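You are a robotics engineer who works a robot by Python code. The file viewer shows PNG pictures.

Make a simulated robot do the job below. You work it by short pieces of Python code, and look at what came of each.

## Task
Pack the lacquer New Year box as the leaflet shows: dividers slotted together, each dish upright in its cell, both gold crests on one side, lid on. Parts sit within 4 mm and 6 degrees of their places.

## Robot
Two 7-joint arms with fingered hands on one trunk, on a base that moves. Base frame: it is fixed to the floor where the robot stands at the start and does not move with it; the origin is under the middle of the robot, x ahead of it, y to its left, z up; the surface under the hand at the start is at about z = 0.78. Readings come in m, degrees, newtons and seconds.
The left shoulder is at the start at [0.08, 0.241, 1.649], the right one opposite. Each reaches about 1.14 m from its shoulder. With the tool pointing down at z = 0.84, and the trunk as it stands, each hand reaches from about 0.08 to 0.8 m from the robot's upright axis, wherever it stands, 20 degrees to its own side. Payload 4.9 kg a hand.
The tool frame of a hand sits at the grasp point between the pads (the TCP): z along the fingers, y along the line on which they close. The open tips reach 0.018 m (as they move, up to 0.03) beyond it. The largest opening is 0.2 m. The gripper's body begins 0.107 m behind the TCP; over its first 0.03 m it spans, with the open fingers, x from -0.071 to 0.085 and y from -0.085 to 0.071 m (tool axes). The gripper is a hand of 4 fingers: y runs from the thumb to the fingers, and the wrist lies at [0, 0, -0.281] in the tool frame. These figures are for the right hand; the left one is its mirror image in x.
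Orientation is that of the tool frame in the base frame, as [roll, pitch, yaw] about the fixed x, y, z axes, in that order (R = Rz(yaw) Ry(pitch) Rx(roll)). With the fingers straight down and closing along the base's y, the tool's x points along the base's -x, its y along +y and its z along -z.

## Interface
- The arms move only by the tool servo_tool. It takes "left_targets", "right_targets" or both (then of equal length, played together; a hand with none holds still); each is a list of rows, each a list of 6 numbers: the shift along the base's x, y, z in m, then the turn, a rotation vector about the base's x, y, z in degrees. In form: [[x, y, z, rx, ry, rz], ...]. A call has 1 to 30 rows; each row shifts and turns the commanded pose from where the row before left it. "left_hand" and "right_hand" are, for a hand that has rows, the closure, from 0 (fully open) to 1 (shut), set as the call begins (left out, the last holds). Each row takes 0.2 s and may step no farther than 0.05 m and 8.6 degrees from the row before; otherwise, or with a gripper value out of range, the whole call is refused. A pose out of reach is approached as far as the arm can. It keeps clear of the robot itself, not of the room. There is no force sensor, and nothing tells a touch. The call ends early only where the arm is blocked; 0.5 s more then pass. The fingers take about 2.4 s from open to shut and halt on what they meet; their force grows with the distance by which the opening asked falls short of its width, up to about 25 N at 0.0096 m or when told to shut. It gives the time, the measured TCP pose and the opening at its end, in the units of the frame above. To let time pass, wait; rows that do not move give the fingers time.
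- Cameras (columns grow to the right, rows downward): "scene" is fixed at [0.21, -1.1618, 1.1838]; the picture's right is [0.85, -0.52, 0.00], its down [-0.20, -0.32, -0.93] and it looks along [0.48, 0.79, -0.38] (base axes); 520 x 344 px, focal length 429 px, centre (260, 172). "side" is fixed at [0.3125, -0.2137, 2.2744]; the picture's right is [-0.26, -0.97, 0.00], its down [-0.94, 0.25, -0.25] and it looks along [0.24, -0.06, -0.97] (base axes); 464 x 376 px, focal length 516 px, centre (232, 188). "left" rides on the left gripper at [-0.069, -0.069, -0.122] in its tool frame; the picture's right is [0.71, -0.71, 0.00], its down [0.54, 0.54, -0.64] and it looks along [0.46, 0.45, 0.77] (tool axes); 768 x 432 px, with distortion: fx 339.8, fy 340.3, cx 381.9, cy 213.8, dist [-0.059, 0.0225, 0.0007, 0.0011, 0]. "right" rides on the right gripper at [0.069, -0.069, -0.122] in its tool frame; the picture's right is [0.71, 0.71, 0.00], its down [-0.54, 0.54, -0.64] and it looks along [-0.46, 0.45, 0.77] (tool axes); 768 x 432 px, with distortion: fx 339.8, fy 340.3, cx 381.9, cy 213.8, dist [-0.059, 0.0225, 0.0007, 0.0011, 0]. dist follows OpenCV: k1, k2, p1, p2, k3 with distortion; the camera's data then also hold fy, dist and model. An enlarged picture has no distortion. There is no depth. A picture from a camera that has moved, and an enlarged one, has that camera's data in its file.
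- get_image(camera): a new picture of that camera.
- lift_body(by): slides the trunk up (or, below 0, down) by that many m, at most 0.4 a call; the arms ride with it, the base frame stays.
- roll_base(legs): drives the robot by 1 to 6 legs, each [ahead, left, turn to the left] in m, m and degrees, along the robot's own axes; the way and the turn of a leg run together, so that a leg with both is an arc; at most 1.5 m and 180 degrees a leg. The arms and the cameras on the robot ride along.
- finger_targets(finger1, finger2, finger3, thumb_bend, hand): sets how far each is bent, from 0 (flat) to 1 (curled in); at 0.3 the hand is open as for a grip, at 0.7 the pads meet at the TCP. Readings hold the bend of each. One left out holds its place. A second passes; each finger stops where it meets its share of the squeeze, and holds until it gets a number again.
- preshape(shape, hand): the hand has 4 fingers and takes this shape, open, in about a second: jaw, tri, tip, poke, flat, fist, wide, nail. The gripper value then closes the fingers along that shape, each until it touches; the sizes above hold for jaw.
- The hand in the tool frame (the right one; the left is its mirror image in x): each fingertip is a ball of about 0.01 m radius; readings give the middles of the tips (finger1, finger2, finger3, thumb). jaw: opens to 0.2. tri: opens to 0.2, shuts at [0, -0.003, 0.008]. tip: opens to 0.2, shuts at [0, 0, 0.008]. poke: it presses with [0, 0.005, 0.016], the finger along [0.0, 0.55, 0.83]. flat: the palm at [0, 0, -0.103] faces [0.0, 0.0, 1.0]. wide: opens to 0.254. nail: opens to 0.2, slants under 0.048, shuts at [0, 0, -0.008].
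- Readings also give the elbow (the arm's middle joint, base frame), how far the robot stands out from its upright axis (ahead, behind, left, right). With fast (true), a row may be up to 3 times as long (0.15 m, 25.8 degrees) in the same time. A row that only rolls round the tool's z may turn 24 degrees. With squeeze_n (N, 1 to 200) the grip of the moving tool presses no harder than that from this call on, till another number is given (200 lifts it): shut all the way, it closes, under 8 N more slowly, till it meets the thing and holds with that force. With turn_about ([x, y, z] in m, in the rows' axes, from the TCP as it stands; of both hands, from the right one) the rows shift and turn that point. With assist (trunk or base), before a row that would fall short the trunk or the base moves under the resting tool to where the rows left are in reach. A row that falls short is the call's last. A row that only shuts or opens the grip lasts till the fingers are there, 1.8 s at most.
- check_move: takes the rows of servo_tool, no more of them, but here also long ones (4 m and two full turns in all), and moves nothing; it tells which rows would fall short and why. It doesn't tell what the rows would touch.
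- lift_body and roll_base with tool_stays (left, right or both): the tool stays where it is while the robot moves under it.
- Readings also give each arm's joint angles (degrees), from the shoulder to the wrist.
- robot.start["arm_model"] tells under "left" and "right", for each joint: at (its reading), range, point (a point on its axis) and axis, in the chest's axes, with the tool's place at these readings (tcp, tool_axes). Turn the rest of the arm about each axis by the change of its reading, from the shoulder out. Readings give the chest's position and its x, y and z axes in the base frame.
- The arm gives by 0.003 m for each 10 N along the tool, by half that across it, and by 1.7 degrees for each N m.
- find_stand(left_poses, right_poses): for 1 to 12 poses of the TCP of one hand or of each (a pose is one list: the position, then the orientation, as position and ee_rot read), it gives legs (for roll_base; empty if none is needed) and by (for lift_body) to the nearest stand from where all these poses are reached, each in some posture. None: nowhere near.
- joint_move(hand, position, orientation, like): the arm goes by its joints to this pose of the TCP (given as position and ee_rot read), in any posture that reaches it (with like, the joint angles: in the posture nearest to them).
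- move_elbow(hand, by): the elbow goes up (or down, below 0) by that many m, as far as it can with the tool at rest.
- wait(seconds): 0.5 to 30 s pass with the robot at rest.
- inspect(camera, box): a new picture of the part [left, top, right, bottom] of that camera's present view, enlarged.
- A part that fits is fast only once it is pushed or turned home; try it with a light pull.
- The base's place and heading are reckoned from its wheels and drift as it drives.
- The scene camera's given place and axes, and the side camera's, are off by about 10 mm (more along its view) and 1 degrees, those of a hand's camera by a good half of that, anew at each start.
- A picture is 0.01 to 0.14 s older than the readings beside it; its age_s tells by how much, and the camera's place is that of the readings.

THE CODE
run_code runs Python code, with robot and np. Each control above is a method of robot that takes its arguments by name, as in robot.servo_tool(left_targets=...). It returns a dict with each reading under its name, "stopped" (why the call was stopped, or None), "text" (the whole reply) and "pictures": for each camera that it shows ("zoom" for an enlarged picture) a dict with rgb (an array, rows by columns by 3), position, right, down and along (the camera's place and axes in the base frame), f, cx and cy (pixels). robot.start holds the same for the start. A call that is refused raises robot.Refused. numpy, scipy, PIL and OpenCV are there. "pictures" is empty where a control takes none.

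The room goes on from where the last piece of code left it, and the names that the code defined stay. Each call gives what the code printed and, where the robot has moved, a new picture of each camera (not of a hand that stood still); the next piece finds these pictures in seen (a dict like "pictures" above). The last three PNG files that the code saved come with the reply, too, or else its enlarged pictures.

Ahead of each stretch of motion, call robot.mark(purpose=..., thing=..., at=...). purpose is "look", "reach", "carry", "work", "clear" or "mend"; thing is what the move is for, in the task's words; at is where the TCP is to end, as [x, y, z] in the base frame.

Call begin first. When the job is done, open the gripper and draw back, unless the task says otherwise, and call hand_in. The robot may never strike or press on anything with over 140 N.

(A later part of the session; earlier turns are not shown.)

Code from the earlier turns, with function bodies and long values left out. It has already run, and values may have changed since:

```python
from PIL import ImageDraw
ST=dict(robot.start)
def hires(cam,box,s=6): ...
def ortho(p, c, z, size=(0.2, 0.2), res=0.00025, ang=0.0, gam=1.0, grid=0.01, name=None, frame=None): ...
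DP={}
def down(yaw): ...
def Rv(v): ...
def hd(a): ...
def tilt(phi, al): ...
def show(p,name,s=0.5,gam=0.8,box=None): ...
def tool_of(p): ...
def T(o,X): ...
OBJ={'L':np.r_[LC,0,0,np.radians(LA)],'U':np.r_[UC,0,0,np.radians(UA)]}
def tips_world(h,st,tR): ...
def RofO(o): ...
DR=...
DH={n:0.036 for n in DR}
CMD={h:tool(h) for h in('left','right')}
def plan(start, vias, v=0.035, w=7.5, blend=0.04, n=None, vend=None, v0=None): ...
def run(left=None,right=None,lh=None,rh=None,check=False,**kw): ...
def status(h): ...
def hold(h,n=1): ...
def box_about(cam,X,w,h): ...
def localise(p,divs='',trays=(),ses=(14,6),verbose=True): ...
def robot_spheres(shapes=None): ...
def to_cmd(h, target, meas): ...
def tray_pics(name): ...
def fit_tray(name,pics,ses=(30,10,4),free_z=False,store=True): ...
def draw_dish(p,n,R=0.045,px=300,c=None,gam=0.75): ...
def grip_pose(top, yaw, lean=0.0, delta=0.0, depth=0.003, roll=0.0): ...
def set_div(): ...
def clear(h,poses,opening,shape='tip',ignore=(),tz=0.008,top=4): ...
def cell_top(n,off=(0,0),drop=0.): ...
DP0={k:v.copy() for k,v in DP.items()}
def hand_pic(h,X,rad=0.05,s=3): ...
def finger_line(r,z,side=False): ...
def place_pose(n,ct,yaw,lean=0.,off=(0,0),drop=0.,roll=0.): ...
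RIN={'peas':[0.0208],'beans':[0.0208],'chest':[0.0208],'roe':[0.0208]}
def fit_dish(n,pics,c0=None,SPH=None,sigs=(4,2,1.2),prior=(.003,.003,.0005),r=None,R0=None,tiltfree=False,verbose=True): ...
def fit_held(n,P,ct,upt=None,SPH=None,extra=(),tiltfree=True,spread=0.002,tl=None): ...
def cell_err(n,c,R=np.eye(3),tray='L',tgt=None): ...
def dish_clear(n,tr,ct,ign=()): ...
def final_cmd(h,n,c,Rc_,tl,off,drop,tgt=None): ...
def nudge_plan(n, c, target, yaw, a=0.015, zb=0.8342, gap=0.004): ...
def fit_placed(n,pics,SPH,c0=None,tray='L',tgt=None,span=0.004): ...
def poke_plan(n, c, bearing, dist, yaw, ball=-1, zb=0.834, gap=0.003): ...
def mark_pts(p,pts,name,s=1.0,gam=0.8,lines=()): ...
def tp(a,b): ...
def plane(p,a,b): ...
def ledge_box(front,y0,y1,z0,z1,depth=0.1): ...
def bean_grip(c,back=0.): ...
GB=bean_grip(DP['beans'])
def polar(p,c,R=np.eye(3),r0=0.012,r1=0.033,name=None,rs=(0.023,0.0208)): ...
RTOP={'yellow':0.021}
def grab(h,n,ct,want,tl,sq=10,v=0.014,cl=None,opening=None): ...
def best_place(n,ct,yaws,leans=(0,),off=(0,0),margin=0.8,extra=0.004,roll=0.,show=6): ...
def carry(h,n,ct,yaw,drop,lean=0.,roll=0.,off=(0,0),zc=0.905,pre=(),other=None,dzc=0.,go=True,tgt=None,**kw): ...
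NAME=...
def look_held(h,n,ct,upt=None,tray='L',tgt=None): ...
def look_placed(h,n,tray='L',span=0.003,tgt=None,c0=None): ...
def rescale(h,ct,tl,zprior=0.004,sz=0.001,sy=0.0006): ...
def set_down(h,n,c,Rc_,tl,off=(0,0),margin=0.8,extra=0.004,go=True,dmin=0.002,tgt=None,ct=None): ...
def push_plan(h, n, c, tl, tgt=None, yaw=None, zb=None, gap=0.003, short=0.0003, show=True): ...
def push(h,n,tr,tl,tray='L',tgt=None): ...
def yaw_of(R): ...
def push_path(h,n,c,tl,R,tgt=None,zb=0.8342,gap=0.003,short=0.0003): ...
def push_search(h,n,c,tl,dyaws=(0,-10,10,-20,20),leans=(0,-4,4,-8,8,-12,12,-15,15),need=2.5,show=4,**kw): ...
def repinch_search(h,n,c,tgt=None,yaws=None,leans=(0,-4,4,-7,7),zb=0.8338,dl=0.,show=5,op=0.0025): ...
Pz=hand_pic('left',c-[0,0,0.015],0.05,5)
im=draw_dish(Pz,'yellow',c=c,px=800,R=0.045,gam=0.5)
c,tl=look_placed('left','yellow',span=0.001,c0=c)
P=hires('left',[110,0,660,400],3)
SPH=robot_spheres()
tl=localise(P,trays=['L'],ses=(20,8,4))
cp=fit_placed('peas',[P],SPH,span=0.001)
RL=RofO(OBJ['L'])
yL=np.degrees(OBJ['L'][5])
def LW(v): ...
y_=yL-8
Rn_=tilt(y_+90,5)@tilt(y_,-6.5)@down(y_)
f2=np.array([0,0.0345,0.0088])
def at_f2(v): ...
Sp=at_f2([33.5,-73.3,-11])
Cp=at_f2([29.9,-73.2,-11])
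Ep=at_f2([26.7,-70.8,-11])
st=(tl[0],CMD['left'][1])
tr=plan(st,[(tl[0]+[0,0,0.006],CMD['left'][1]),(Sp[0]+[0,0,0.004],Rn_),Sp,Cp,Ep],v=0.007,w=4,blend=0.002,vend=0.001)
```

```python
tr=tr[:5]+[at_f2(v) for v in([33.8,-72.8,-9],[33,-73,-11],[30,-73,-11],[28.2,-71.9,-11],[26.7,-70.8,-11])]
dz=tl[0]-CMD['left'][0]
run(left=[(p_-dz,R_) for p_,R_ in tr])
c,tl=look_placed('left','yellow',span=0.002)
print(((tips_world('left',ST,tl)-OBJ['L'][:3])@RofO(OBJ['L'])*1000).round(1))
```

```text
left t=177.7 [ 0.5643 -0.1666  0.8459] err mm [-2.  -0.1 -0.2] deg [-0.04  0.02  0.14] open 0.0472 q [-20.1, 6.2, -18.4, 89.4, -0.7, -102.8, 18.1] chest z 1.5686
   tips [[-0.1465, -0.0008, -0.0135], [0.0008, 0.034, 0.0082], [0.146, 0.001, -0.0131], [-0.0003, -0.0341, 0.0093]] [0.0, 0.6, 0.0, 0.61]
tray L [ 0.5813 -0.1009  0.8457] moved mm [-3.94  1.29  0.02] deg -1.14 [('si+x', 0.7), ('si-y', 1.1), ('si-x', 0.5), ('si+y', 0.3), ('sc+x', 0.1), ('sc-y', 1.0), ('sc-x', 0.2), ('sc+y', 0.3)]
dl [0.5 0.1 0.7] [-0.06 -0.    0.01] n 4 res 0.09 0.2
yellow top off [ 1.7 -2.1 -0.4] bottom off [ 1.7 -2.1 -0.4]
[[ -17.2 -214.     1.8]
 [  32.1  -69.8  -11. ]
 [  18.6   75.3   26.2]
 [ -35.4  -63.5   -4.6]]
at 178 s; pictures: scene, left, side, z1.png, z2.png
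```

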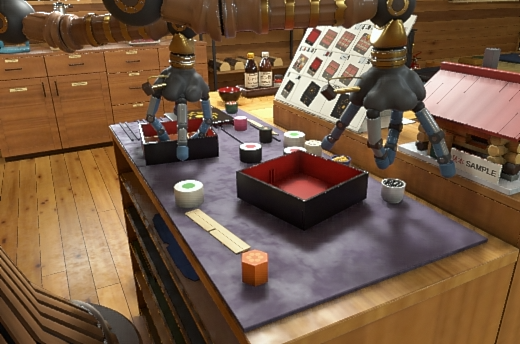

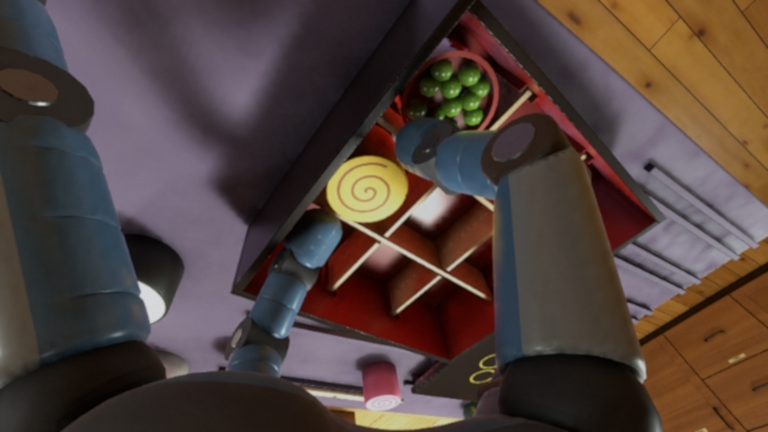

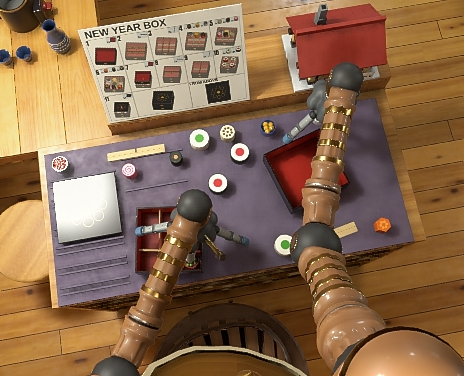

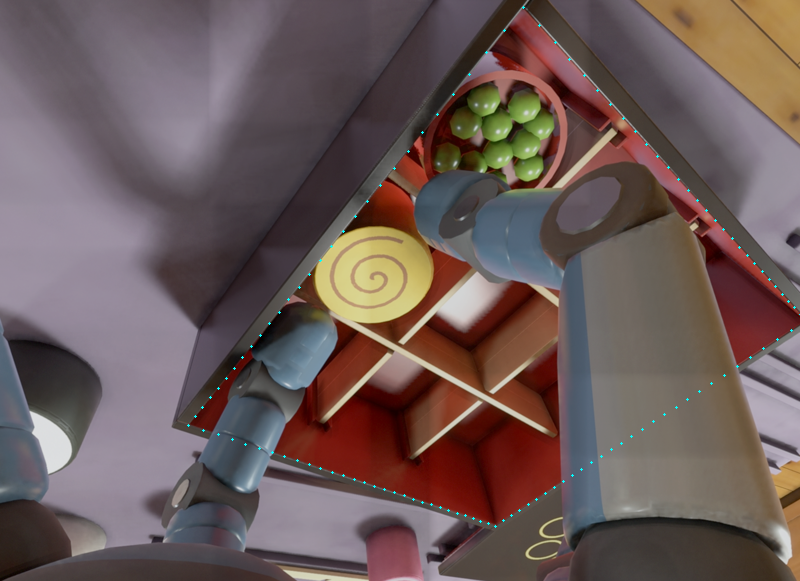

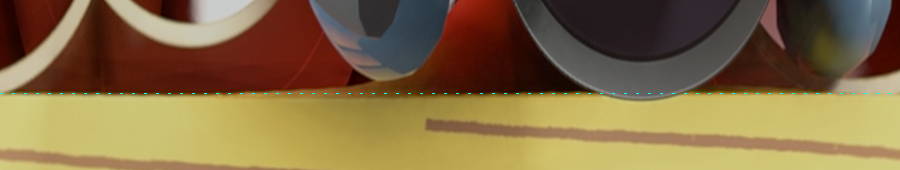

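```python
def sync_placed():
    for k,v in INCELL.items(): DP[k]=T(OBJ['L'],v)[0]; DP0[k]=DP[k].copy()
    global yL,RL; yL=np.degrees(OBJ['L'][5]); RL=RofO(OBJ['L']); set_div()
def note_placed(n,c): INCELL[n]=np.r_[((c-OBJ['L'][:3])@RofO(OBJ['L']))[:2],-0.053+DH[n]]; sync_placed()
INCELL={'peas':np.array([-0.059,-0.0594,-0.017])}; note_placed('yellow',c)
GRo=grip_pose(DP['roe'],-60,0,0,0.0025); HRo=(GRo[0]+[0,0,0.04],GRo[1]); p0,R0c=CMD['left']
trL=plan(CMD['left'],[(p0+[0.001,0,0.055],R0c),(HRo[0]+[-0.02,-0.02,0.035],HRo[1]),HRo],v=0.045,w=8,blend=0.025)
HB2=bean_grip(DP['beans'],0.024)
trR=plan(CMD['right'],[(HB2[0]-HB2[1][:,2]*0.018,HB2[1]),HB2],v=0.01,blend=0.008,n=8); trR=[CMD['right']]*(len(trL)-len(trR))+trR
print(len(trL),clear('left',trL,0.056,'tip'),clear('right',trR,0.051,'tip'))
robot.mark(purpose='reach',thing=NAME['beans'],at=GB[0].tolist())
run(left=trL,right=trR,lh=0.72,rh=1-0.051/0.2)
P=hand_pic('right',DP['beans'],0.06,4); SPH=robot_spheres(); tl=tool_of(P)
c=fit_placed('beans',[P],SPH,tgt=DP['beans']+[0,0,0.001],span=0.002); c=fit_dish('beans',[P],c0=c,SPH=SPH,prior=(.002,.002,.002),sigs=(2,1.2)); ct=(c-tl[0])@tl[1]; print(ct)
polar(P,c).save('z2.png'); show(hires('scene',box_about('scene',c+[0.03,0,0.05],110,110),5),'z1.png',1.6)
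```

```text
16 [('L', 4.7, 'f1', 0), ('yellow', 10.7, 'f1', 0), ('in4', 11.4, 'f1', 0), ('peas', 13.1, 'f3', 0)] [('U', 4.1, 'f0', 15), ('hbase', 11.0, 'f2', 15), ('ledge', 11.6, 'f2', 15), ('beans', 12.6, 'f3', 15)]
left t=181.6 [0.8869 0.162  0.8706] err mm [-2.1  1.5  1.1] deg [0.02 0.11 0.14] open 0.0558 q [8.8, 36.5, -8.6, 48.4, 5.1, -84.3, -62.3] chest z 1.5688
   tips [[-0.1465, -0.0008, -0.0135], [-0.0005, 0.0369, 0.0078], [0.146, 0.001, -0.0131], [0.0, -0.0377, 0.0081]] [0.0, 0.59, 0.0, 0.59]
right t=181.6 [ 0.8234 -0.6214  0.851 ] err mm [ 0.4 -0.3  0.9] deg [0.08 0.04 0.27] open 0.0519 q [8.2, 29.2, 23.6, 59.8, -8.7, -81.8, -48.0] chest z 1.5688
   tips [[0.1459, -0.0001, -0.0135], [0.0003, 0.0344, 0.0074], [-0.1444, -0.0002, -0.0123], [-0.0005, -0.0356, 0.0081]] [0.0, 0.6, 0.0, 0.6]
beans top off [ 0.1 -0.6 -1.6] bottom off [ 0.1 -0.6 -1.6]
beans fit [ 0.8311 -0.6306  0.8234] moved [-0. -0.  0.  0.  0.] vis [81]
[-0.0103  0.0017  0.0282]
at 182 s; pictures: scene, right, left, side, z2.png, z1.png
```

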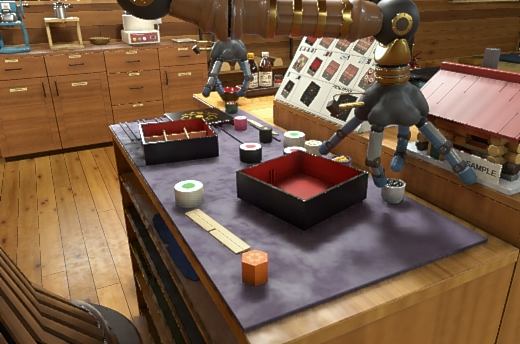

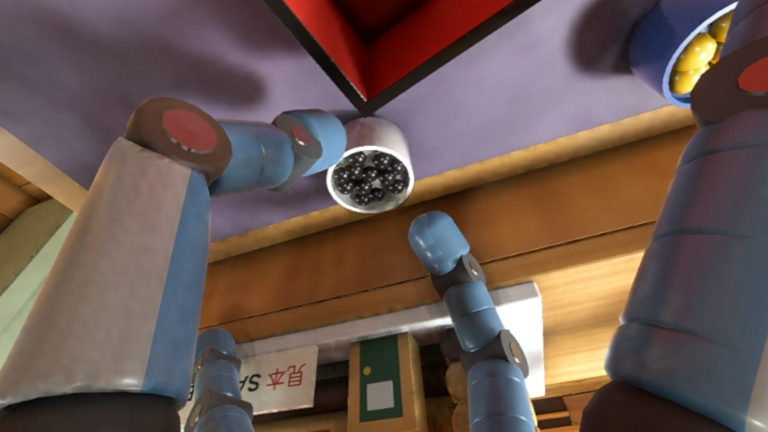

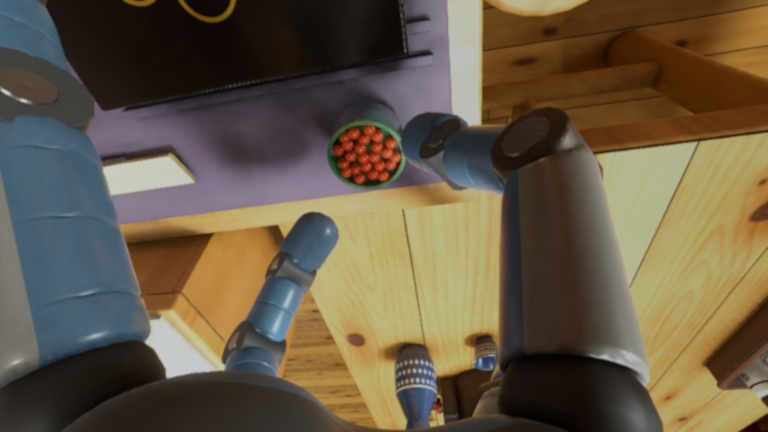

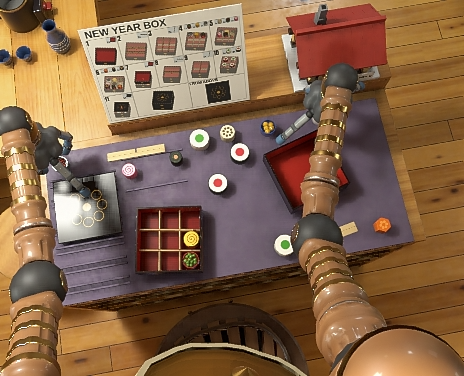

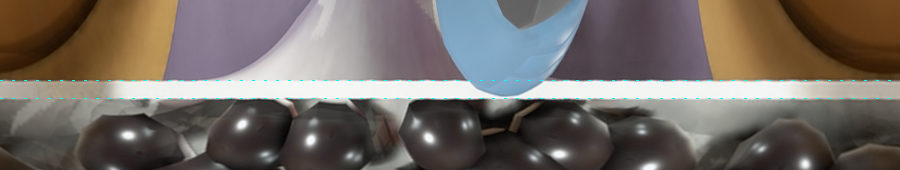

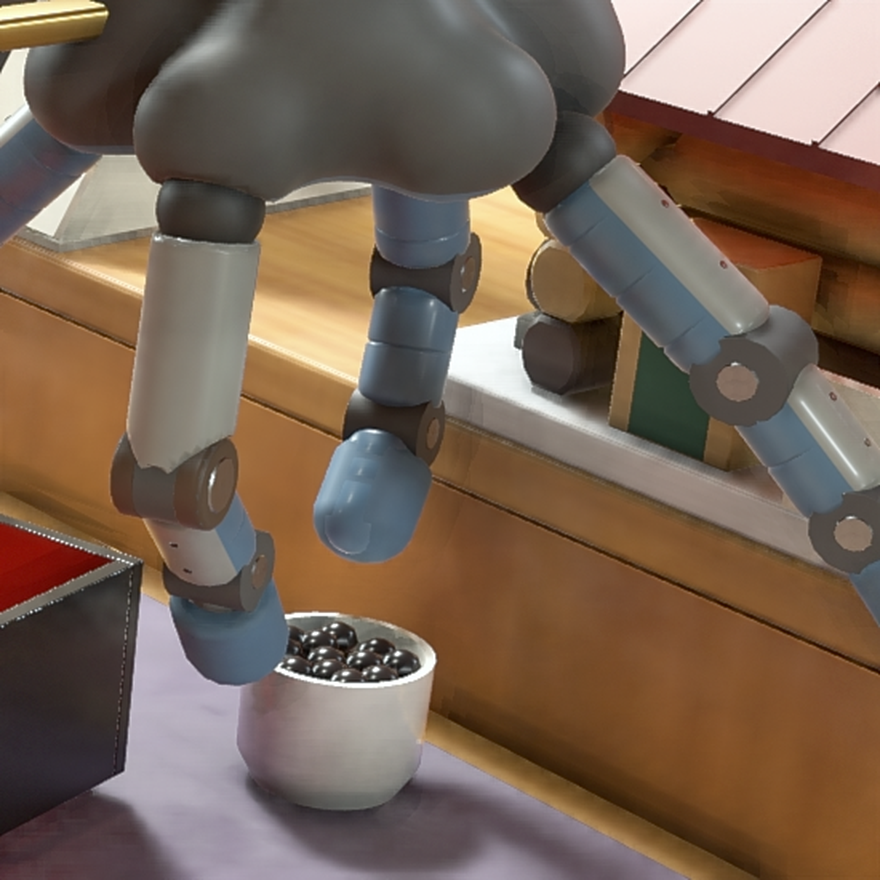

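```python
def top_check(names,tray='L',tg=None,W=900):
    St,Ct=tray_pics(tray); fit_tray(tray,[St,Ct])
    if tray=='L': sync_placed()
    St=hires('side',box_about('side',OBJ[tray][:3],80,80),6); out={}
    for n in names:
        t=cell_top(n) if tg is None else tg[n]
        c1,_,s=fit_dish1(n,[St],c0=np.r_[DP[n][:2],t[2]],prior=(.003,.003,.0001),r=RTOP.get(n),sigs=(2.5,1.2),verbose=False); out[n]=c1; cell_err(n,c1,tray=tray,tgt=t)
    zt=np.mean([c1[2] for c1 in out.values()]); res=0.2/W
    im=ortho(St,OBJ[tray][:2],zt,(0.2,0.2),res,ang=np.degrees(OBJ[tray][5]),grid=0,gam=0.8); d=ImageDraw.Draw(im)
    for n in names:
        t=cell_top(n) if tg is None else tg[n]; q=(t-OBJ[tray][:3])@RofO(OBJ[tray]); x,y=W/2-q[1]/res,W/2-q[0]/res; r=RTOP.get(n,DR[n])/res
        d.ellipse([x-r,y-r,x+r,y+r],outline=(0,255,255))
    im.save('z3.png'); return out
top_check(['peas','yellow'],W=600)
G=bean_grip(c); tg=to_cmd('right',G,tl); want=(c-G[0])@G[1]; print(want)
print(clear('right',[(G[0]+DP['beans']-c,G[1])],0.052,'tip',top=4))
run(right=plan(CMD['right'],[tg],v=0.01,vend=0.0015))
P=hand_pic('right',DP['beans'],0.06,4); SPH=robot_spheres(); tl=tool_of(P)
c=fit_dish('beans',[P],c0=tl[0]+tl[1]@want,SPH=SPH,prior=(.002,.002,.001),sigs=(3,1.2)); ct=(c-tl[0])@tl[1]; print(ct*1000)
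polar(P,c).save('z2.png'); show(hires('scene',box_about('scene',c+[0.03,0,0.05],110,110),5),'z1.png',1.4)
if np.abs(ct-want).max()<0.0015: run(right=hold('right'),rh=0.85,squeeze_n=20)
```

```text
tray L [ 0.5811 -0.1007  0.8457] moved mm [-0.19  0.13  0.02] deg -0.08 [('si+x', 0.5), ('si-y', 1.3), ('si-x', 0.6), ('si+y', 0.4), ('sc+x', 0.2), ('sc-y', 0.9), ('sc-x', 0.2), ('sc+y', 0.3)]
peas top off [ 0.4 -0.8 -0. ] bottom off [ 0.4 -0.8 -0. ]
yellow top off [ 1.3 -2.9 -0. ] bottom off [ 1.3 -2.9 -0. ]
[-0.0102  0.0025  0.0028]
[('beans', 1.5, 'f1', 0), ('hbase', 4.9, 'f1', 0), ('U', 5.7, 'f0', 0), ('ledge', 9.0, 'f2', 0)]
right t=182.9 [ 0.8254 -0.6228  0.827 ] err mm [ 0.6 -1.3  2.1] deg [ 0.08 -0.14 -0.06] open 0.0519 q [9.1, 30.2, 23.4, 54.5, -9.1, -77.5, -47.4] chest z 1.5688
   tips [[0.1459, -0.0001, -0.0135], [0.0003, 0.0344, 0.0074], [-0.1444, -0.0002, -0.0123], [-0.0005, -0.0356, 0.0081]] [0.0, 0.6, 0.0, 0.6]
beans fit [ 0.831  -0.6313  0.8247] moved [-0.2  0.4 -0.  -0.  -0. ] vis [90]
[-9.7688  2.3624  2.85  ]
right t=184.0 [ 0.8253 -0.6228  0.8269] err mm [ 0.4 -1.3  2. ] deg [ 0.07 -0.13 -0.06] open 0.0427 q [9.1, 30.2, 23.4, 54.5, -9.1, -77.5, -47.4] chest z 1.5688
   tips [[0.1329, -0.0012, -0.0017], [-0.0002, 0.0269, 0.0065], [-0.1307, 0.0001, -0.0013], [0.0, -0.0283, 0.007]] [0.14, 0.64, 0.15, 0.62]
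at 184 s; pictures: scene, right, side, z3.png, z2.png, z1.png
```

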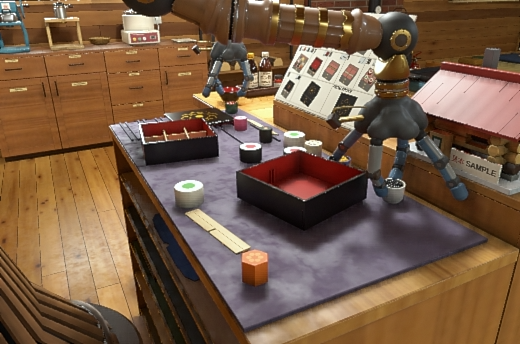

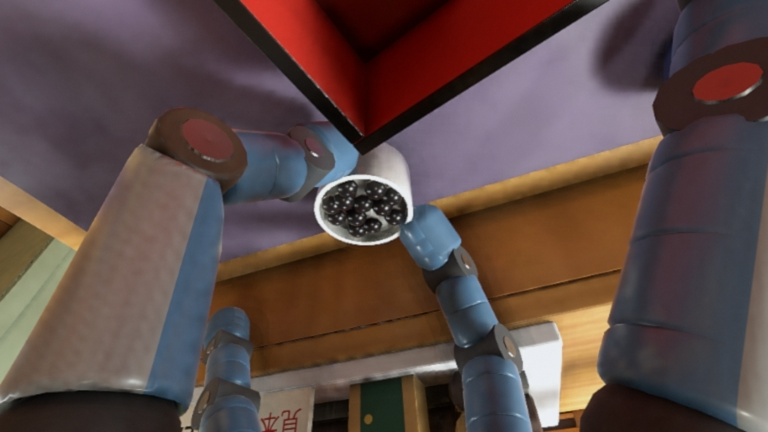

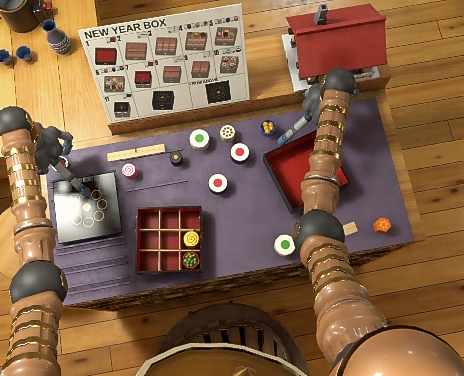

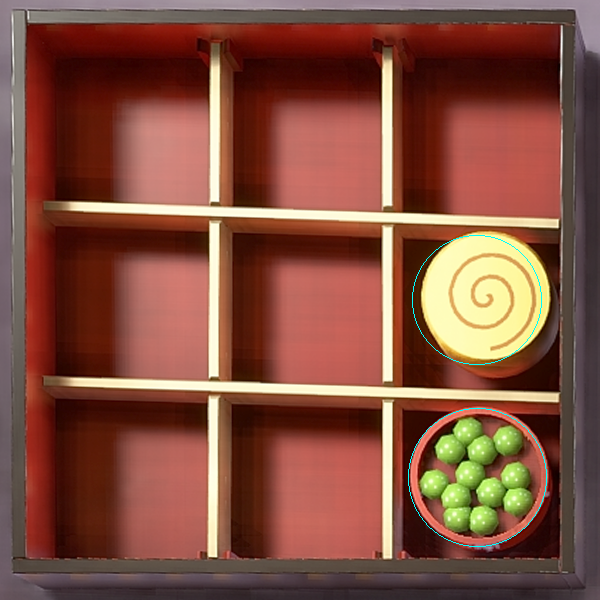

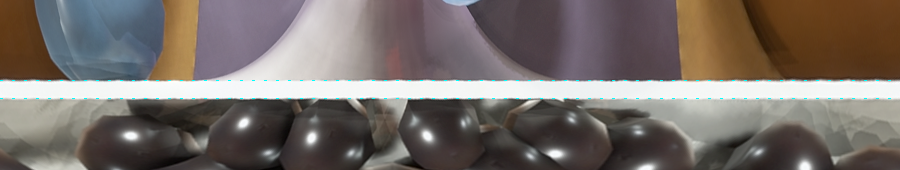

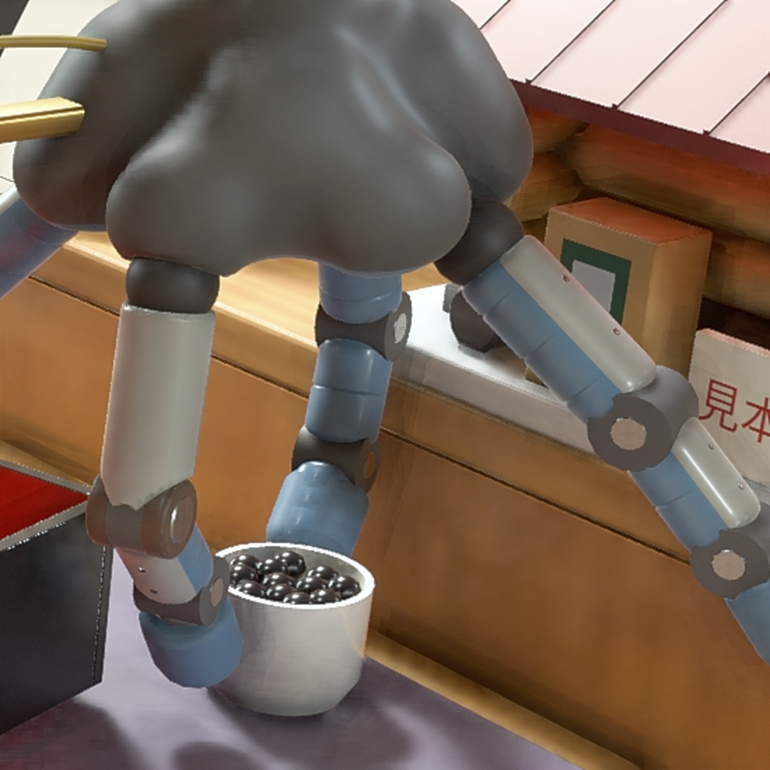

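```python
ct[1]=-0.0005; upt=np.array([0,0,1.])@tl[1]
for roll in(0,2.5,5):
    print('roll',roll); out=best_place('beans',ct,[yL+45+d for d in(-3,0,3)],leans=(-2,0),off=(-0.003,0.003),roll=roll,margin=0.3,show=2)
p0,R0c=CMD['right']; pre=[(p0+[-0.001,0,0.032],R0c),(p0+[-0.018,0.003,0.085],R0c)]
tr=carry('right','beans',ct,yL+45,0.025,lean=-2,roll=2.5,off=(-0.002,0.002),zc=0.91,pre=pre,dzc=0.0012,go=False)
print(clear('right',tr[:6],0.036,'tip',ignore=('beans',)))
```

```text
roll 0
(20, np.float64(31.4), 0, [('L', 0.4, 'f1', 0), ('yellow', 4.7, 'f3', 0)], [('L', 2.3, 'f1', 0)])
(20, np.float64(31.4), -2, [('L', 0.3, 'f1', 0), ('yellow', 4.5, 'f3', 0)], [('L', 2.3, 'f1', 0)])
roll 2.5
(20, np.float64(31.4), 0, [('L', 0.3, 'f3', 0), ('yellow', 3.4, 'f3', 0)], [('L', 2.2, 'f3', 0)])
(21, np.float64(31.4), -2, [('L', 0.6, 'f3', 0), ('yellow', 4.1, 'f3', 0)], [('L', 2.6, 'f3', 0)])
roll 5
(19, np.float64(28.4), 0, [('L', 0.4, 'f1', 0), ('yellow', 0.7, 'f3', 0)], [('yellow', 1.6, 'f3', 0)])
(19, np.float64(28.4), -2, [('L', 0.3, 'f1', 0), ('yellow', 0.5, 'f3', 0)], [('yellow', 1.4, 'f3', 0)])
19 [('L', 2.9, 'f3', 18), ('yellow', 7.8, 'f3', 18), ('U', 8.3, 'f0', 0), ('in3', 11.7, 'f0', 18)] [(2.8, 'in2', 18), (5.1, 'in4', 17), (6.0, 'L', 18)]
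hands 206.3
[('U', 5.6, 'f0', 0), ('hbase', 10.2, 'f2', 0), ('ledge', 10.4, 'f2', 0), ('sign', 14.6, 'f2', 1)]
at 184 s; pictures: none, as the robot has not moved
```

```python
import inspect as _i
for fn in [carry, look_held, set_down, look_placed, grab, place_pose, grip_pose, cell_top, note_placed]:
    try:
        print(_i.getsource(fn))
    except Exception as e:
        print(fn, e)
print(ct, pre)
status()
```

```text
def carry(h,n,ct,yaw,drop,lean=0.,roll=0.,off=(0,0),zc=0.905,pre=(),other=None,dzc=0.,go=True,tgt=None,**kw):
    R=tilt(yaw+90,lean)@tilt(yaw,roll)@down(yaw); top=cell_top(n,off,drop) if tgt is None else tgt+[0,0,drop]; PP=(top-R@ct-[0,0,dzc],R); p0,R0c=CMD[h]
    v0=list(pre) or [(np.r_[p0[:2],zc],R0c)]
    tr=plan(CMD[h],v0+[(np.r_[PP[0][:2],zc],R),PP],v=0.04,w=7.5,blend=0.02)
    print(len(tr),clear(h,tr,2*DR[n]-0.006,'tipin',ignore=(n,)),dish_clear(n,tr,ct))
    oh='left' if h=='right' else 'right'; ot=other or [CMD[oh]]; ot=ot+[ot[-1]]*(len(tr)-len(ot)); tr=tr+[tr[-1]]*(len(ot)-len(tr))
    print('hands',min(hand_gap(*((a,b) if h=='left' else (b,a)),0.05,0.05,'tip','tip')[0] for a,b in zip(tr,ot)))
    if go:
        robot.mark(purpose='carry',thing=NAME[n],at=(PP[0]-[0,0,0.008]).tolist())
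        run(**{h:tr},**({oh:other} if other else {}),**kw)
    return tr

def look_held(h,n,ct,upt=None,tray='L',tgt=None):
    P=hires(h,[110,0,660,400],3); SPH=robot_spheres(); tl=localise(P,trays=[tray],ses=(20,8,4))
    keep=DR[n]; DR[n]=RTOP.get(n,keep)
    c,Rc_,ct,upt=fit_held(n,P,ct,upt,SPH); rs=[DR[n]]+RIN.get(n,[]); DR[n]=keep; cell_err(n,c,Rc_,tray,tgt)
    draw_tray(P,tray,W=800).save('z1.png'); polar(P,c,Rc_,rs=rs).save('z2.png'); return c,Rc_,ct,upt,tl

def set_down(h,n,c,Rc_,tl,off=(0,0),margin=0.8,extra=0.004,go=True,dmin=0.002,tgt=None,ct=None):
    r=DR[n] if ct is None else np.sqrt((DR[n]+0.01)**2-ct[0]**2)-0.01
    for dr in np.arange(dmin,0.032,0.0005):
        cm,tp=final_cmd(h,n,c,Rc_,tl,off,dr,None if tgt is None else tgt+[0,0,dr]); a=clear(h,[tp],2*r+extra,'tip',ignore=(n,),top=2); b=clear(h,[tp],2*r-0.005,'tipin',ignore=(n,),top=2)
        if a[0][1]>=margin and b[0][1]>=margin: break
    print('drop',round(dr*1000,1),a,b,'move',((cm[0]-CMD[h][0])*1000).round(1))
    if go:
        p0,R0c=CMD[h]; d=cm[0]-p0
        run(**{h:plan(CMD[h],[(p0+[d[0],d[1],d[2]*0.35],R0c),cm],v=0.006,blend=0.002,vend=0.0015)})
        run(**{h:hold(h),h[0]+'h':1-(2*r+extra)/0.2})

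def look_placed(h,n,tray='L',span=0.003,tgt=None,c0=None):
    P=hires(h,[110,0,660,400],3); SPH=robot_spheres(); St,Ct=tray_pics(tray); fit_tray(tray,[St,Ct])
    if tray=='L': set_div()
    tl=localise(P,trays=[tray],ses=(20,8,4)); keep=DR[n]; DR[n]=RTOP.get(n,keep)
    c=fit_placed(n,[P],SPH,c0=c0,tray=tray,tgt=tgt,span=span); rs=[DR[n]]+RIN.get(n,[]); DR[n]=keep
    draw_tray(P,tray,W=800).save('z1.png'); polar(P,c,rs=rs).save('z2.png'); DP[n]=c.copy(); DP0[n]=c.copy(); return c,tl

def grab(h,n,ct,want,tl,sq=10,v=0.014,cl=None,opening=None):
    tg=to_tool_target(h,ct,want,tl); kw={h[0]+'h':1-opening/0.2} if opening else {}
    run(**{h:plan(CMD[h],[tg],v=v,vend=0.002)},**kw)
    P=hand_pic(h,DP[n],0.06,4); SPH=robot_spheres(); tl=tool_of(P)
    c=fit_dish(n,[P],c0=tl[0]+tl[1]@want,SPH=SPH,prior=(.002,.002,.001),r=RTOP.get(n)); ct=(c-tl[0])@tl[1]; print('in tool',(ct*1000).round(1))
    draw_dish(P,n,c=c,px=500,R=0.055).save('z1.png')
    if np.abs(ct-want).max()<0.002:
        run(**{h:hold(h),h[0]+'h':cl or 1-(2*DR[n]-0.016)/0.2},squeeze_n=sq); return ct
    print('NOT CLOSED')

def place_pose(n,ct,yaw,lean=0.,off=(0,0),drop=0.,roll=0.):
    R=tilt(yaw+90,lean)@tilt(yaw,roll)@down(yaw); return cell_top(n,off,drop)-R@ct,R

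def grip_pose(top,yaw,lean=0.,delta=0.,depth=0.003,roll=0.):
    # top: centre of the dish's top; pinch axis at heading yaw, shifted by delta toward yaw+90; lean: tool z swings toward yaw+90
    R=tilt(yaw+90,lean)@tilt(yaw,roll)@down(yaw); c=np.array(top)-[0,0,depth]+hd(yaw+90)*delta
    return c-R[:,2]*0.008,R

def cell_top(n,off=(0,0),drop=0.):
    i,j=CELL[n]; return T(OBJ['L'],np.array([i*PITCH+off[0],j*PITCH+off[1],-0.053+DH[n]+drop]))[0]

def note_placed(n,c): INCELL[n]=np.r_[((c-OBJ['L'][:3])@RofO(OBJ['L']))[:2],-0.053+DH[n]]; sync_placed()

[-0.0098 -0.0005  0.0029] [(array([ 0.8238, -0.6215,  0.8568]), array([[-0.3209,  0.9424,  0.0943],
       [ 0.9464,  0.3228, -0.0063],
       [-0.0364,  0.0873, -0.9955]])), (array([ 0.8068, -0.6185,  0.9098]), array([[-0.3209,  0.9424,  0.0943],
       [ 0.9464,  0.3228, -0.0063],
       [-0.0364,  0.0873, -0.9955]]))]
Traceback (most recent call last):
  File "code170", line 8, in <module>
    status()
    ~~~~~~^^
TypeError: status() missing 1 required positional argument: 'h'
at 184 s; pictures: none, as the robot has not moved
```

```python
tr=carry('right','beans',ct,yL+45,0.025,lean=-2,roll=2.5,off=(-0.002,0.002),zc=0.91,pre=pre,dzc=0.0012)
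c,Rc_,ct,upt,tl=look_held('right','beans',ct,upt)
print(c,ct,upt)
```

```text
19 [('L', 2.9, 'f3', 18), ('yellow', 7.8, 'f3', 18), ('U', 8.3, 'f0', 0), ('in3', 11.7, 'f0', 18)] [(2.8, 'in2', 18), (5.1, 'in4', 17), (6.0, 'L', 18)]
hands 206.3
right t=188.8 [ 0.6192 -0.1624  0.8571] err mm [ 0.9 -1.4  2. ] deg [0.05 0.12 0.3 ] open 0.0415 q [-27.7, 2.1, -0.1, 95.8, -1.8, -95.1, -4.1] chest z 1.5695
   tips [[0.1159, 0.0002, 0.0069], [-0.0002, 0.0269, 0.0065], [-0.1161, 0.0002, 0.0065], [-0.0003, -0.0267, 0.0069]] [0.26, 0.64, 0.26, 0.62]
dl [-0.3  1.4 -1.1] [ 0.05  0.01 -0.07] n 2 res 0.07 0.1
beans in tool [-11.5   0.1   2. ] up [-0.075  0.063 -0.995] scores [-1324, -1314, -1330]
beans top off [ 0.1  1.3 25.5] bottom off [-1.5  1.8 25.6]
[ 0.625  -0.1707  0.8543] [-0.0115  0.0001  0.002 ] [-0.0749  0.0633 -0.9952]
at 189 s; pictures: scene, right, side, z1.png, z2.png
```

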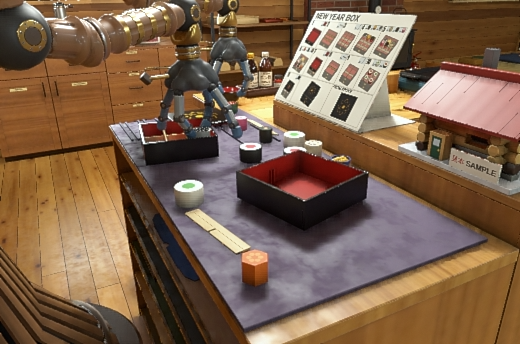

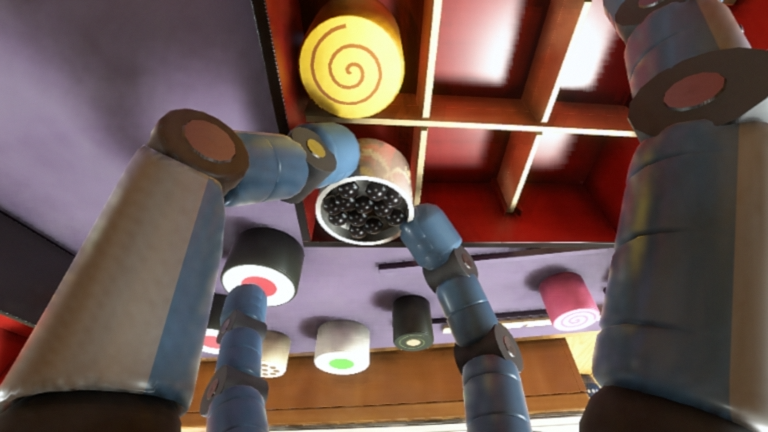

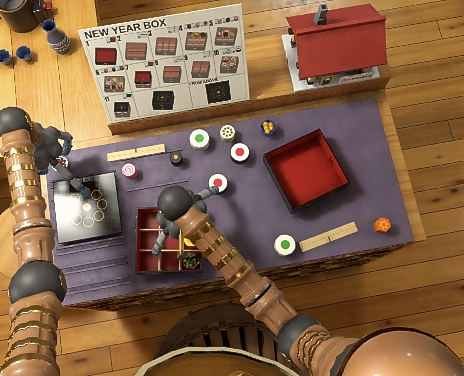

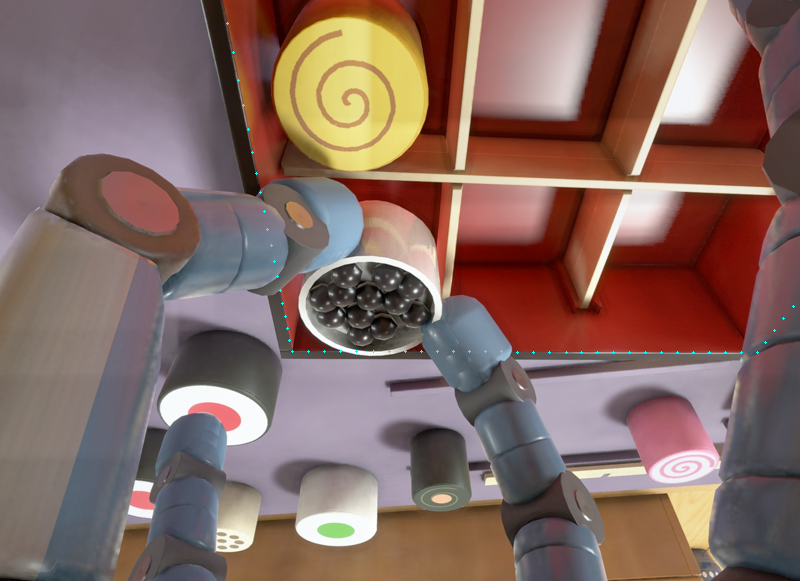

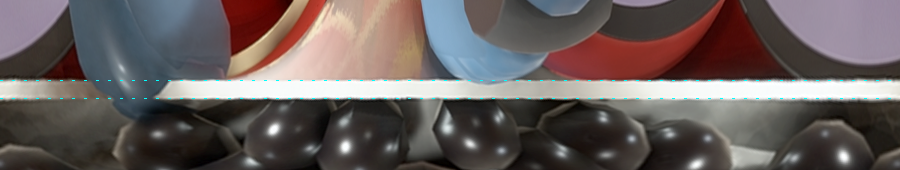

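```python
set_down('right','beans',c,Rc_,tl,off=(-0.003,0.003),ct=ct,go=False)
for o in [(0,0),(-0.002,0.002),(-0.004,0.004)]:
    set_down('right','beans',c,Rc_,tl,off=o,ct=ct,go=False)
```

```text
drop 20.5 [('L', 0.8, 'f3', 0), ('yellow', 2.7, 'f3', 0)] [('L', 3.2, 'f3', 0), ('yellow', 3.6, 'f3', 0)] move [-1.8  1.9 -5.1]
drop 26.0 [('L', 0.8, 'f3', 0), ('yellow', 9.3, 'f3', 0)] [('L', 3.1, 'f3', 0), ('yellow', 10.2, 'f3', 0)] move [ 0.4 -1.7  0.4]
drop 23.0 [('L', 0.8, 'f3', 0), ('yellow', 5.5, 'f3', 0)] [('L', 3.4, 'f3', 0), ('yellow', 6.4, 'f3', 0)] move [-1.1  0.7 -2.6]
drop 19.0 [('yellow', 0.8, 'f3', 0), ('L', 1.1, 'f3', 0)] [('yellow', 1.7, 'f3', 0), ('L', 3.5, 'f3', 0)] move [-2.6  3.1 -6.6]
at 189 s; pictures: none, as the robot has not moved
```

```python
set_down('right','beans',c,Rc_,tl,off=(-0.003,0.003),ct=ct)
c,tl=look_placed('right','beans',span=0.008)
print(c)
```

```text
drop 20.5 [('L', 0.8, 'f3', 0), ('yellow', 2.7, 'f3', 0)] [('L', 3.2, 'f3', 0), ('yellow', 3.6, 'f3', 0)] move [-1.8  1.9 -5.1]
right t=189.6 [ 0.6164 -0.1598  0.8524] err mm [-0.1 -0.8  2.4] deg [0.08 0.13 0.18] open 0.0415 q [-27.8, 2.0, -0.2, 95.1, -1.8, -94.4, -3.8] chest z 1.5695
   tips [[0.1159, 0.0002, 0.0069], [-0.0002, 0.0269, 0.0065], [-0.1161, 0.0002, 0.0065], [-0.0003, -0.0267, 0.0069]] [0.26, 0.64, 0.26, 0.62]
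right t=190.5 [ 0.6163 -0.1598  0.8527] err mm [-0.2 -0.8  2.6] deg [0.08 0.12 0.19] open 0.0436 q [-27.8, 2.0, -0.2, 95.2, -1.8, -94.4, -3.8] chest z 1.5695
   tips [[0.1244, 0.0004, 0.0026], [0.0006, 0.0302, 0.0073], [-0.1261, -0.0002, 0.0007], [0.0001, -0.0297, 0.008]] [0.2, 0.62, 0.19, 0.61]
tray L [ 0.5812 -0.1006  0.8457] moved mm [ 0.02  0.17 -0.01] deg 0.07 [('si+x', 1.5), ('si-y', 2.1), ('si-x', 0.9), ('si+y', 0.3), ('sc+x', 0.6), ('sc-y', 0.6), ('sc-x', 0.5), ('sc+y', 0.5)]
dl [-0.2  0.9 -0.7] [0.01 0.04 0.07] n 2 res 0.04 0.1
beans top off [-6.7  5.9  0.1] bottom off [-6.7  5.9  0.1]
[ 0.6195 -0.1644  0.8288]
at 190 s; pictures: scene, right, side, z1.png, z2.png
```

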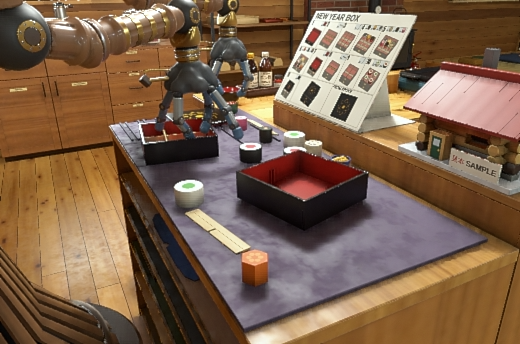

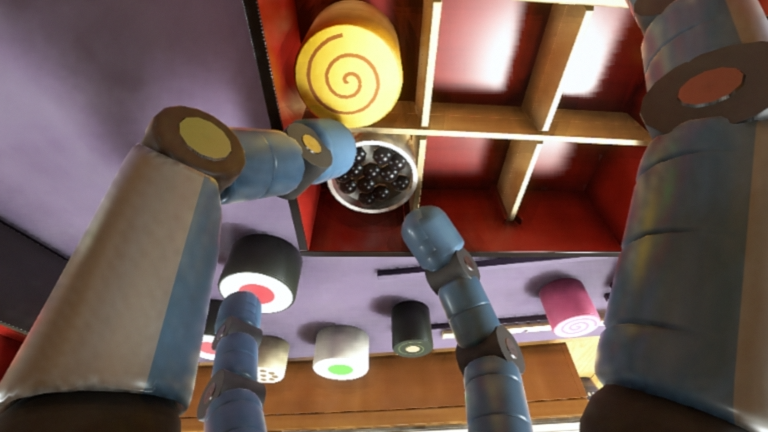

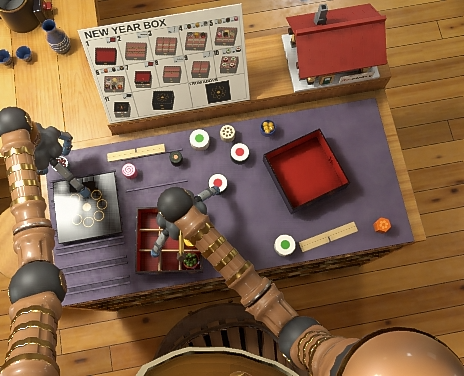

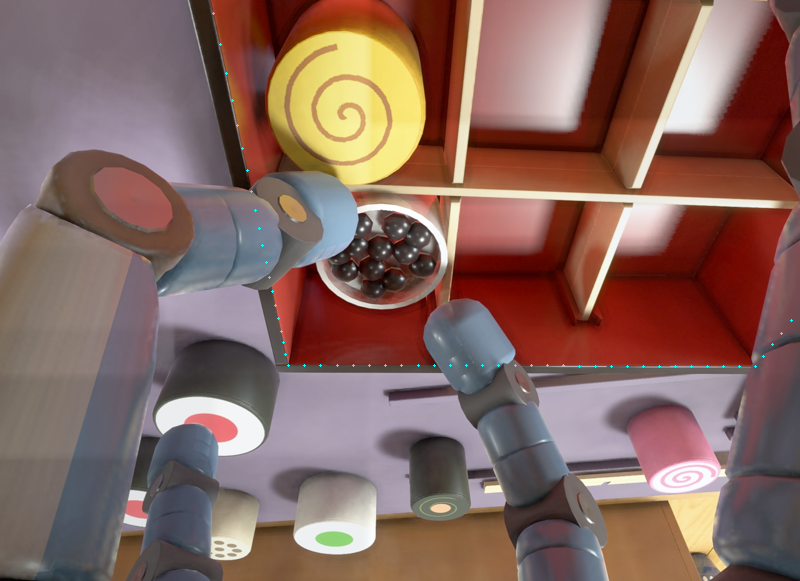

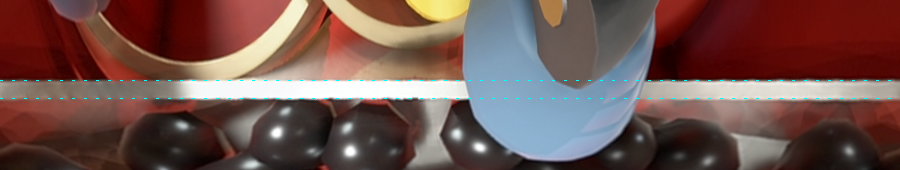

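```python
note_placed('beans',c)
tr=push_search('right','beans',c,tl,zb=0.8355)
```

```text
push mm 8.9
(20, 12, np.float64(-0.28), [('yellow', 6.0, 'f3', 6), ('R1', 10.1, 'f2', 1)], [('yellow', 1.5, 'f3', 7), ('R1', 7.8, 'f2', 4)], [('in4', 1.9, 'f3', 6)]) 9
(20, 8, np.float64(-0.28), [('yellow', 5.8, 'f3', 5), ('L', 7.8, 'f0', 4)], [('yellow', 1.4, 'f3', 6), ('R1', 10.1, 'f2', 7)], [('in4', 1.9, 'f3', 5)]) 8
(20, 15, np.float64(-0.28), [('yellow', 5.9, 'f3', 6), ('mat', 8.4, 'f2', 6)], [('yellow', 1.5, 'f3', 7), ('R1', 3.2, 'f2', 4)], [('in4', 1.9, 'f3', 6)]) 9
(20, 4, np.float64(-0.28), [('L', 1.2, 'f0', 4), ('yellow', 5.7, 'f3', 5)], [('yellow', 1.4, 'f3', 6), ('L', 5.6, 'f0', 6)], [('in4', 1.9, 'f3', 5)]) 8
at 190 s; pictures: none, as the robot has not moved
```

```python
tr=push_search('right','beans',c,tl,dyaws=(0,-5,5,10,15,20,25,30),leans=(4,6,8,10,12),zb=0.8355,show=10)
```

```text
push mm 8.9
(30, 10, np.float64(-0.44), [('L', 5.3, 'f0', 8), ('yellow', 6.5, 'f3', 8)], [('yellow', 2.4, 'f3', 9), ('L', 11.6, 'f3', 0)], [('in4', 1.9, 'f3', 8)]) 11
(30, 12, np.float64(-0.44), [('yellow', 6.5, 'f3', 8), ('L', 9.0, 'f0', 8)], [('yellow', 2.4, 'f3', 9), ('L', 11.6, 'f3', 0)], [('in4', 1.9, 'f3', 8)]) 11
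(25, 10, np.float64(-0.36), [('yellow', 6.2, 'f3', 7), ('L', 7.9, 'f0', 7)], [('yellow', 1.9, 'f3', 8), ('L', 11.8, 'f3', 0)], [('in2', 2.0, 'f1', 8)]) 10
(25, 12, np.float64(-0.36), [('yellow', 6.2, 'f3', 7), ('R1', 10.5, 'f2', 1)], [('yellow', 1.9, 'f3', 8), ('R1', 11.0, 'f2', 4)], [('in4', 1.9, 'f3', 7)]) 10
(25, 8, np.float64(-0.36), [('L', 4.3, 'f0', 6), ('yellow', 6.0, 'f3', 6)], [('yellow', 1.8, 'f3', 7), ('L', 12.0, 'f3', 0)], [('in4', 1.9, 'f3', 6)]) 9
(30, 8, np.float64(-0.44), [('L', 1.9, 'f0', 8), ('yellow', 6.4, 'f3', 8)], [('yellow', 2.4, 'f3', 9), ('L', 10.8, 'f0', 3)], [('in4', 2.0, 'f3', 8)]) 11
(20, 10, np.float64(-0.28), [('yellow', 6.0, 'f3', 6), ('L', 9.9, 'f0', 5)], [('yellow', 1.6, 'f3', 7), ('R1', 8.5, 'f2', 8)], [('in2', 2.0, 'f1', 7)]) 9
(20, 6, np.float64(-0.28), [('L', 4.1, 'f0', 4), ('yellow', 5.7, 'f3', 5)], [('yellow', 1.4, 'f3', 6), ('L', 10.5, 'f0', 6)], [('in4', 1.9, 'f3', 5)]) 8
(20, 12, np.float64(-0.28), [('yellow', 6.0, 'f3', 6), ('R1', 10.1, 'f2', 1)], [('yellow', 1.5, 'f3', 7), ('R1', 7.8, 'f2', 4)], [('in4', 1.9, 'f3', 6)]) 9
(20, 8, np.float64(-0.28), [('yellow', 5.8, 'f3', 5), ('L', 7.8, 'f0', 4)], [('yellow', 1.4, 'f3', 6), ('R1', 10.1, 'f2', 7)], [('in4', 1.9, 'f3', 5)]) 8
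at 190 s; pictures: none, as the robot has not moved
```

```python
tr=push_search('right','beans',c,tl,dyaws=(20,),leans=(10,),zb=0.8355)
print([ (p.round(4)) for p,R in tr])
c,tl=push('right','beans',tr,tl)
print(c)
```

```text
push mm 8.9
(20, 10, np.float64(-0.28), [('yellow', 6.0, 'f3', 6), ('L', 9.9, 'f0', 5)], [('yellow', 1.6, 'f3', 7), ('R1', 8.5, 'f2', 8)], [('in2', 2.0, 'f1', 7)]) 9
[array([ 0.6148, -0.1555,  0.8518]), array([ 0.6132, -0.1515,  0.8518]), array([ 0.6116, -0.1476,  0.8517]), array([ 0.61  , -0.1436,  0.8516]), array([ 0.6084, -0.1396,  0.8515]), array([ 0.6068, -0.1357,  0.8514]), array([ 0.6056, -0.1327,  0.8471]), array([ 0.6099, -0.1386,  0.8434]), array([ 0.6124, -0.1421,  0.8434])]
right t=192.8 [ 0.6135 -0.1424  0.8428] err mm [0.7 0.  1.3] deg [-0.29 -0.32  0.01] open 0.0002 q [-24.9, 6.9, 1.0, 87.7, 8.4, -98.8, -26.6] chest z 1.5695
   tips [[0.1363, -0.0006, -0.0049], [0.0, 0.0083, 0.0082], [-0.1367, 0.0, -0.0058], [0.0003, -0.0048, 0.0073]] [0.11, 0.7, 0.12, 0.7]
tray L [ 0.581  -0.1008  0.8458] moved mm [-0.13 -0.23  0.02] deg -0.14 [('si+x', 1.8), ('si-y', 1.1), ('si-x', 0.2), ('si+y', 0.6), ('sc+x', 0.4), ('sc-y', 0.7), ('sc-x', 0.2), ('sc+y', 0.4)]
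dl [-0.8  0.1 -0.2] [ 0.01  0.19 -0.06] n 3 res 0.12 0.3
beans top off [-0.4  1.   0.2] bottom off [-0.4  1.   0.2]
[ 0.6243 -0.171   0.8289]
at 193 s; pictures: scene, right, side, z1.png, z2.png
```

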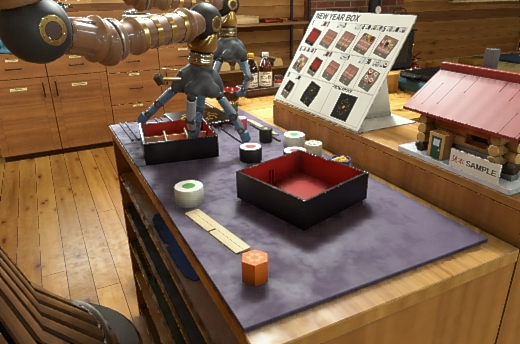

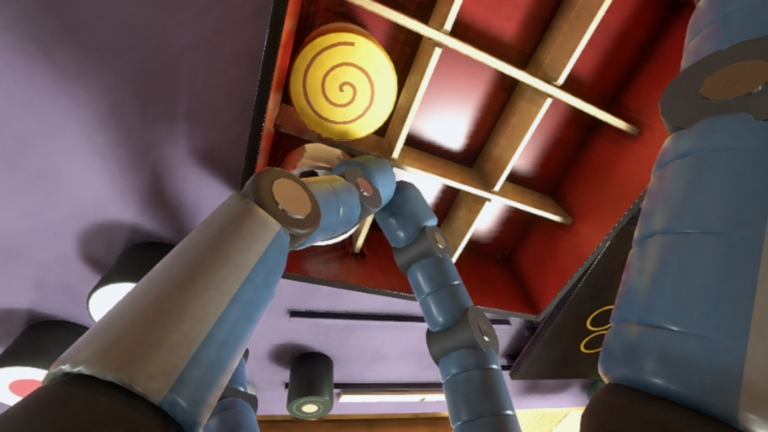

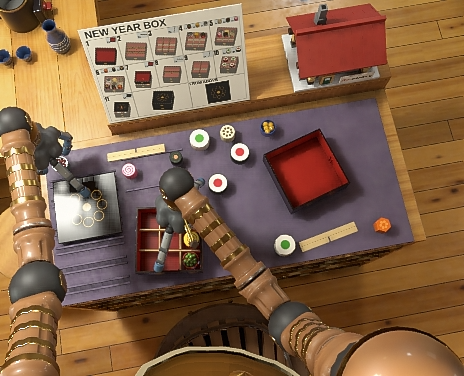

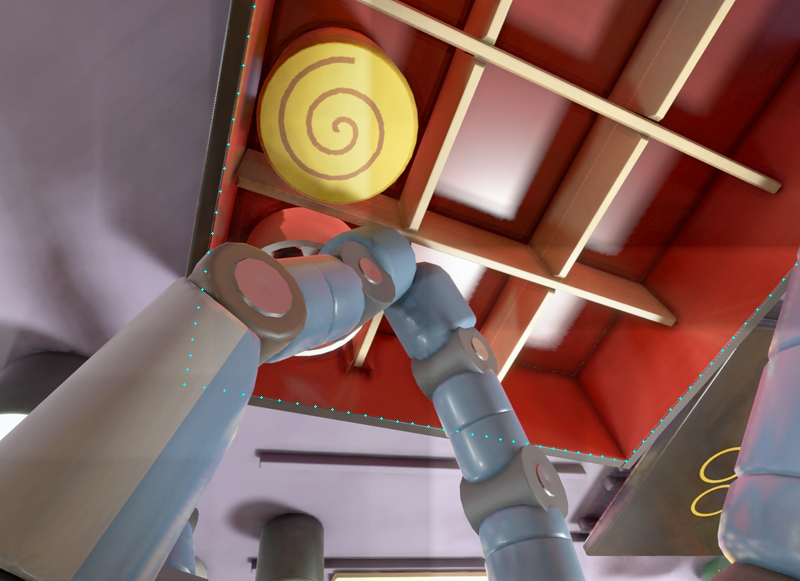

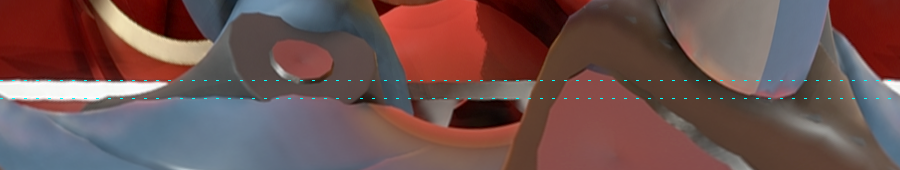

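```python
note_placed('beans',c)
print({k:(DR[k],DH[k],RTOP.get(k),RIN.get(k)) for k in DR})
print(HRo,GRo)
```

```text
{'roe': (0.023, 0.036, None, [0.0208]), 'yellow': (0.022, 0.036, 0.0214, None), 'pink': (0.019, 0.036, None, None), 'kelp': (0.018, 0.04, None, None), 'lotus': (0.021, 0.036, None, None), 'peas': (0.023, 0.036, None, [0.0208]), 'chest': (0.023, 0.036, None, [0.0208]), 'beans': (0.023, 0.036, None, [0.0208]), 'carrot': (0.021, 0.036, None, None), 'G1': (0.028, 0.036, None, None), 'G2': (0.028, 0.036, None, None), 'R1': (0.028, 0.036, None, None), 'R2': (0.028, 0.036, None, None)}
(array([0.889 , 0.1605, 0.8695]), array([[ 0.866,  0.5  ,  0.   ],
       [ 0.5  , -0.866,  0.   ],
       [ 0.   ,  0.   , -1.   ]])) (array([0.889 , 0.1605, 0.8295]), array([[ 0.866,  0.5  ,  0.   ],
       [ 0.5  , -0.866,  0.   ],
       [ 0.   ,  0.   , -1.   ]]))
at 193 s; pictures: none, as the robot has not moved
```

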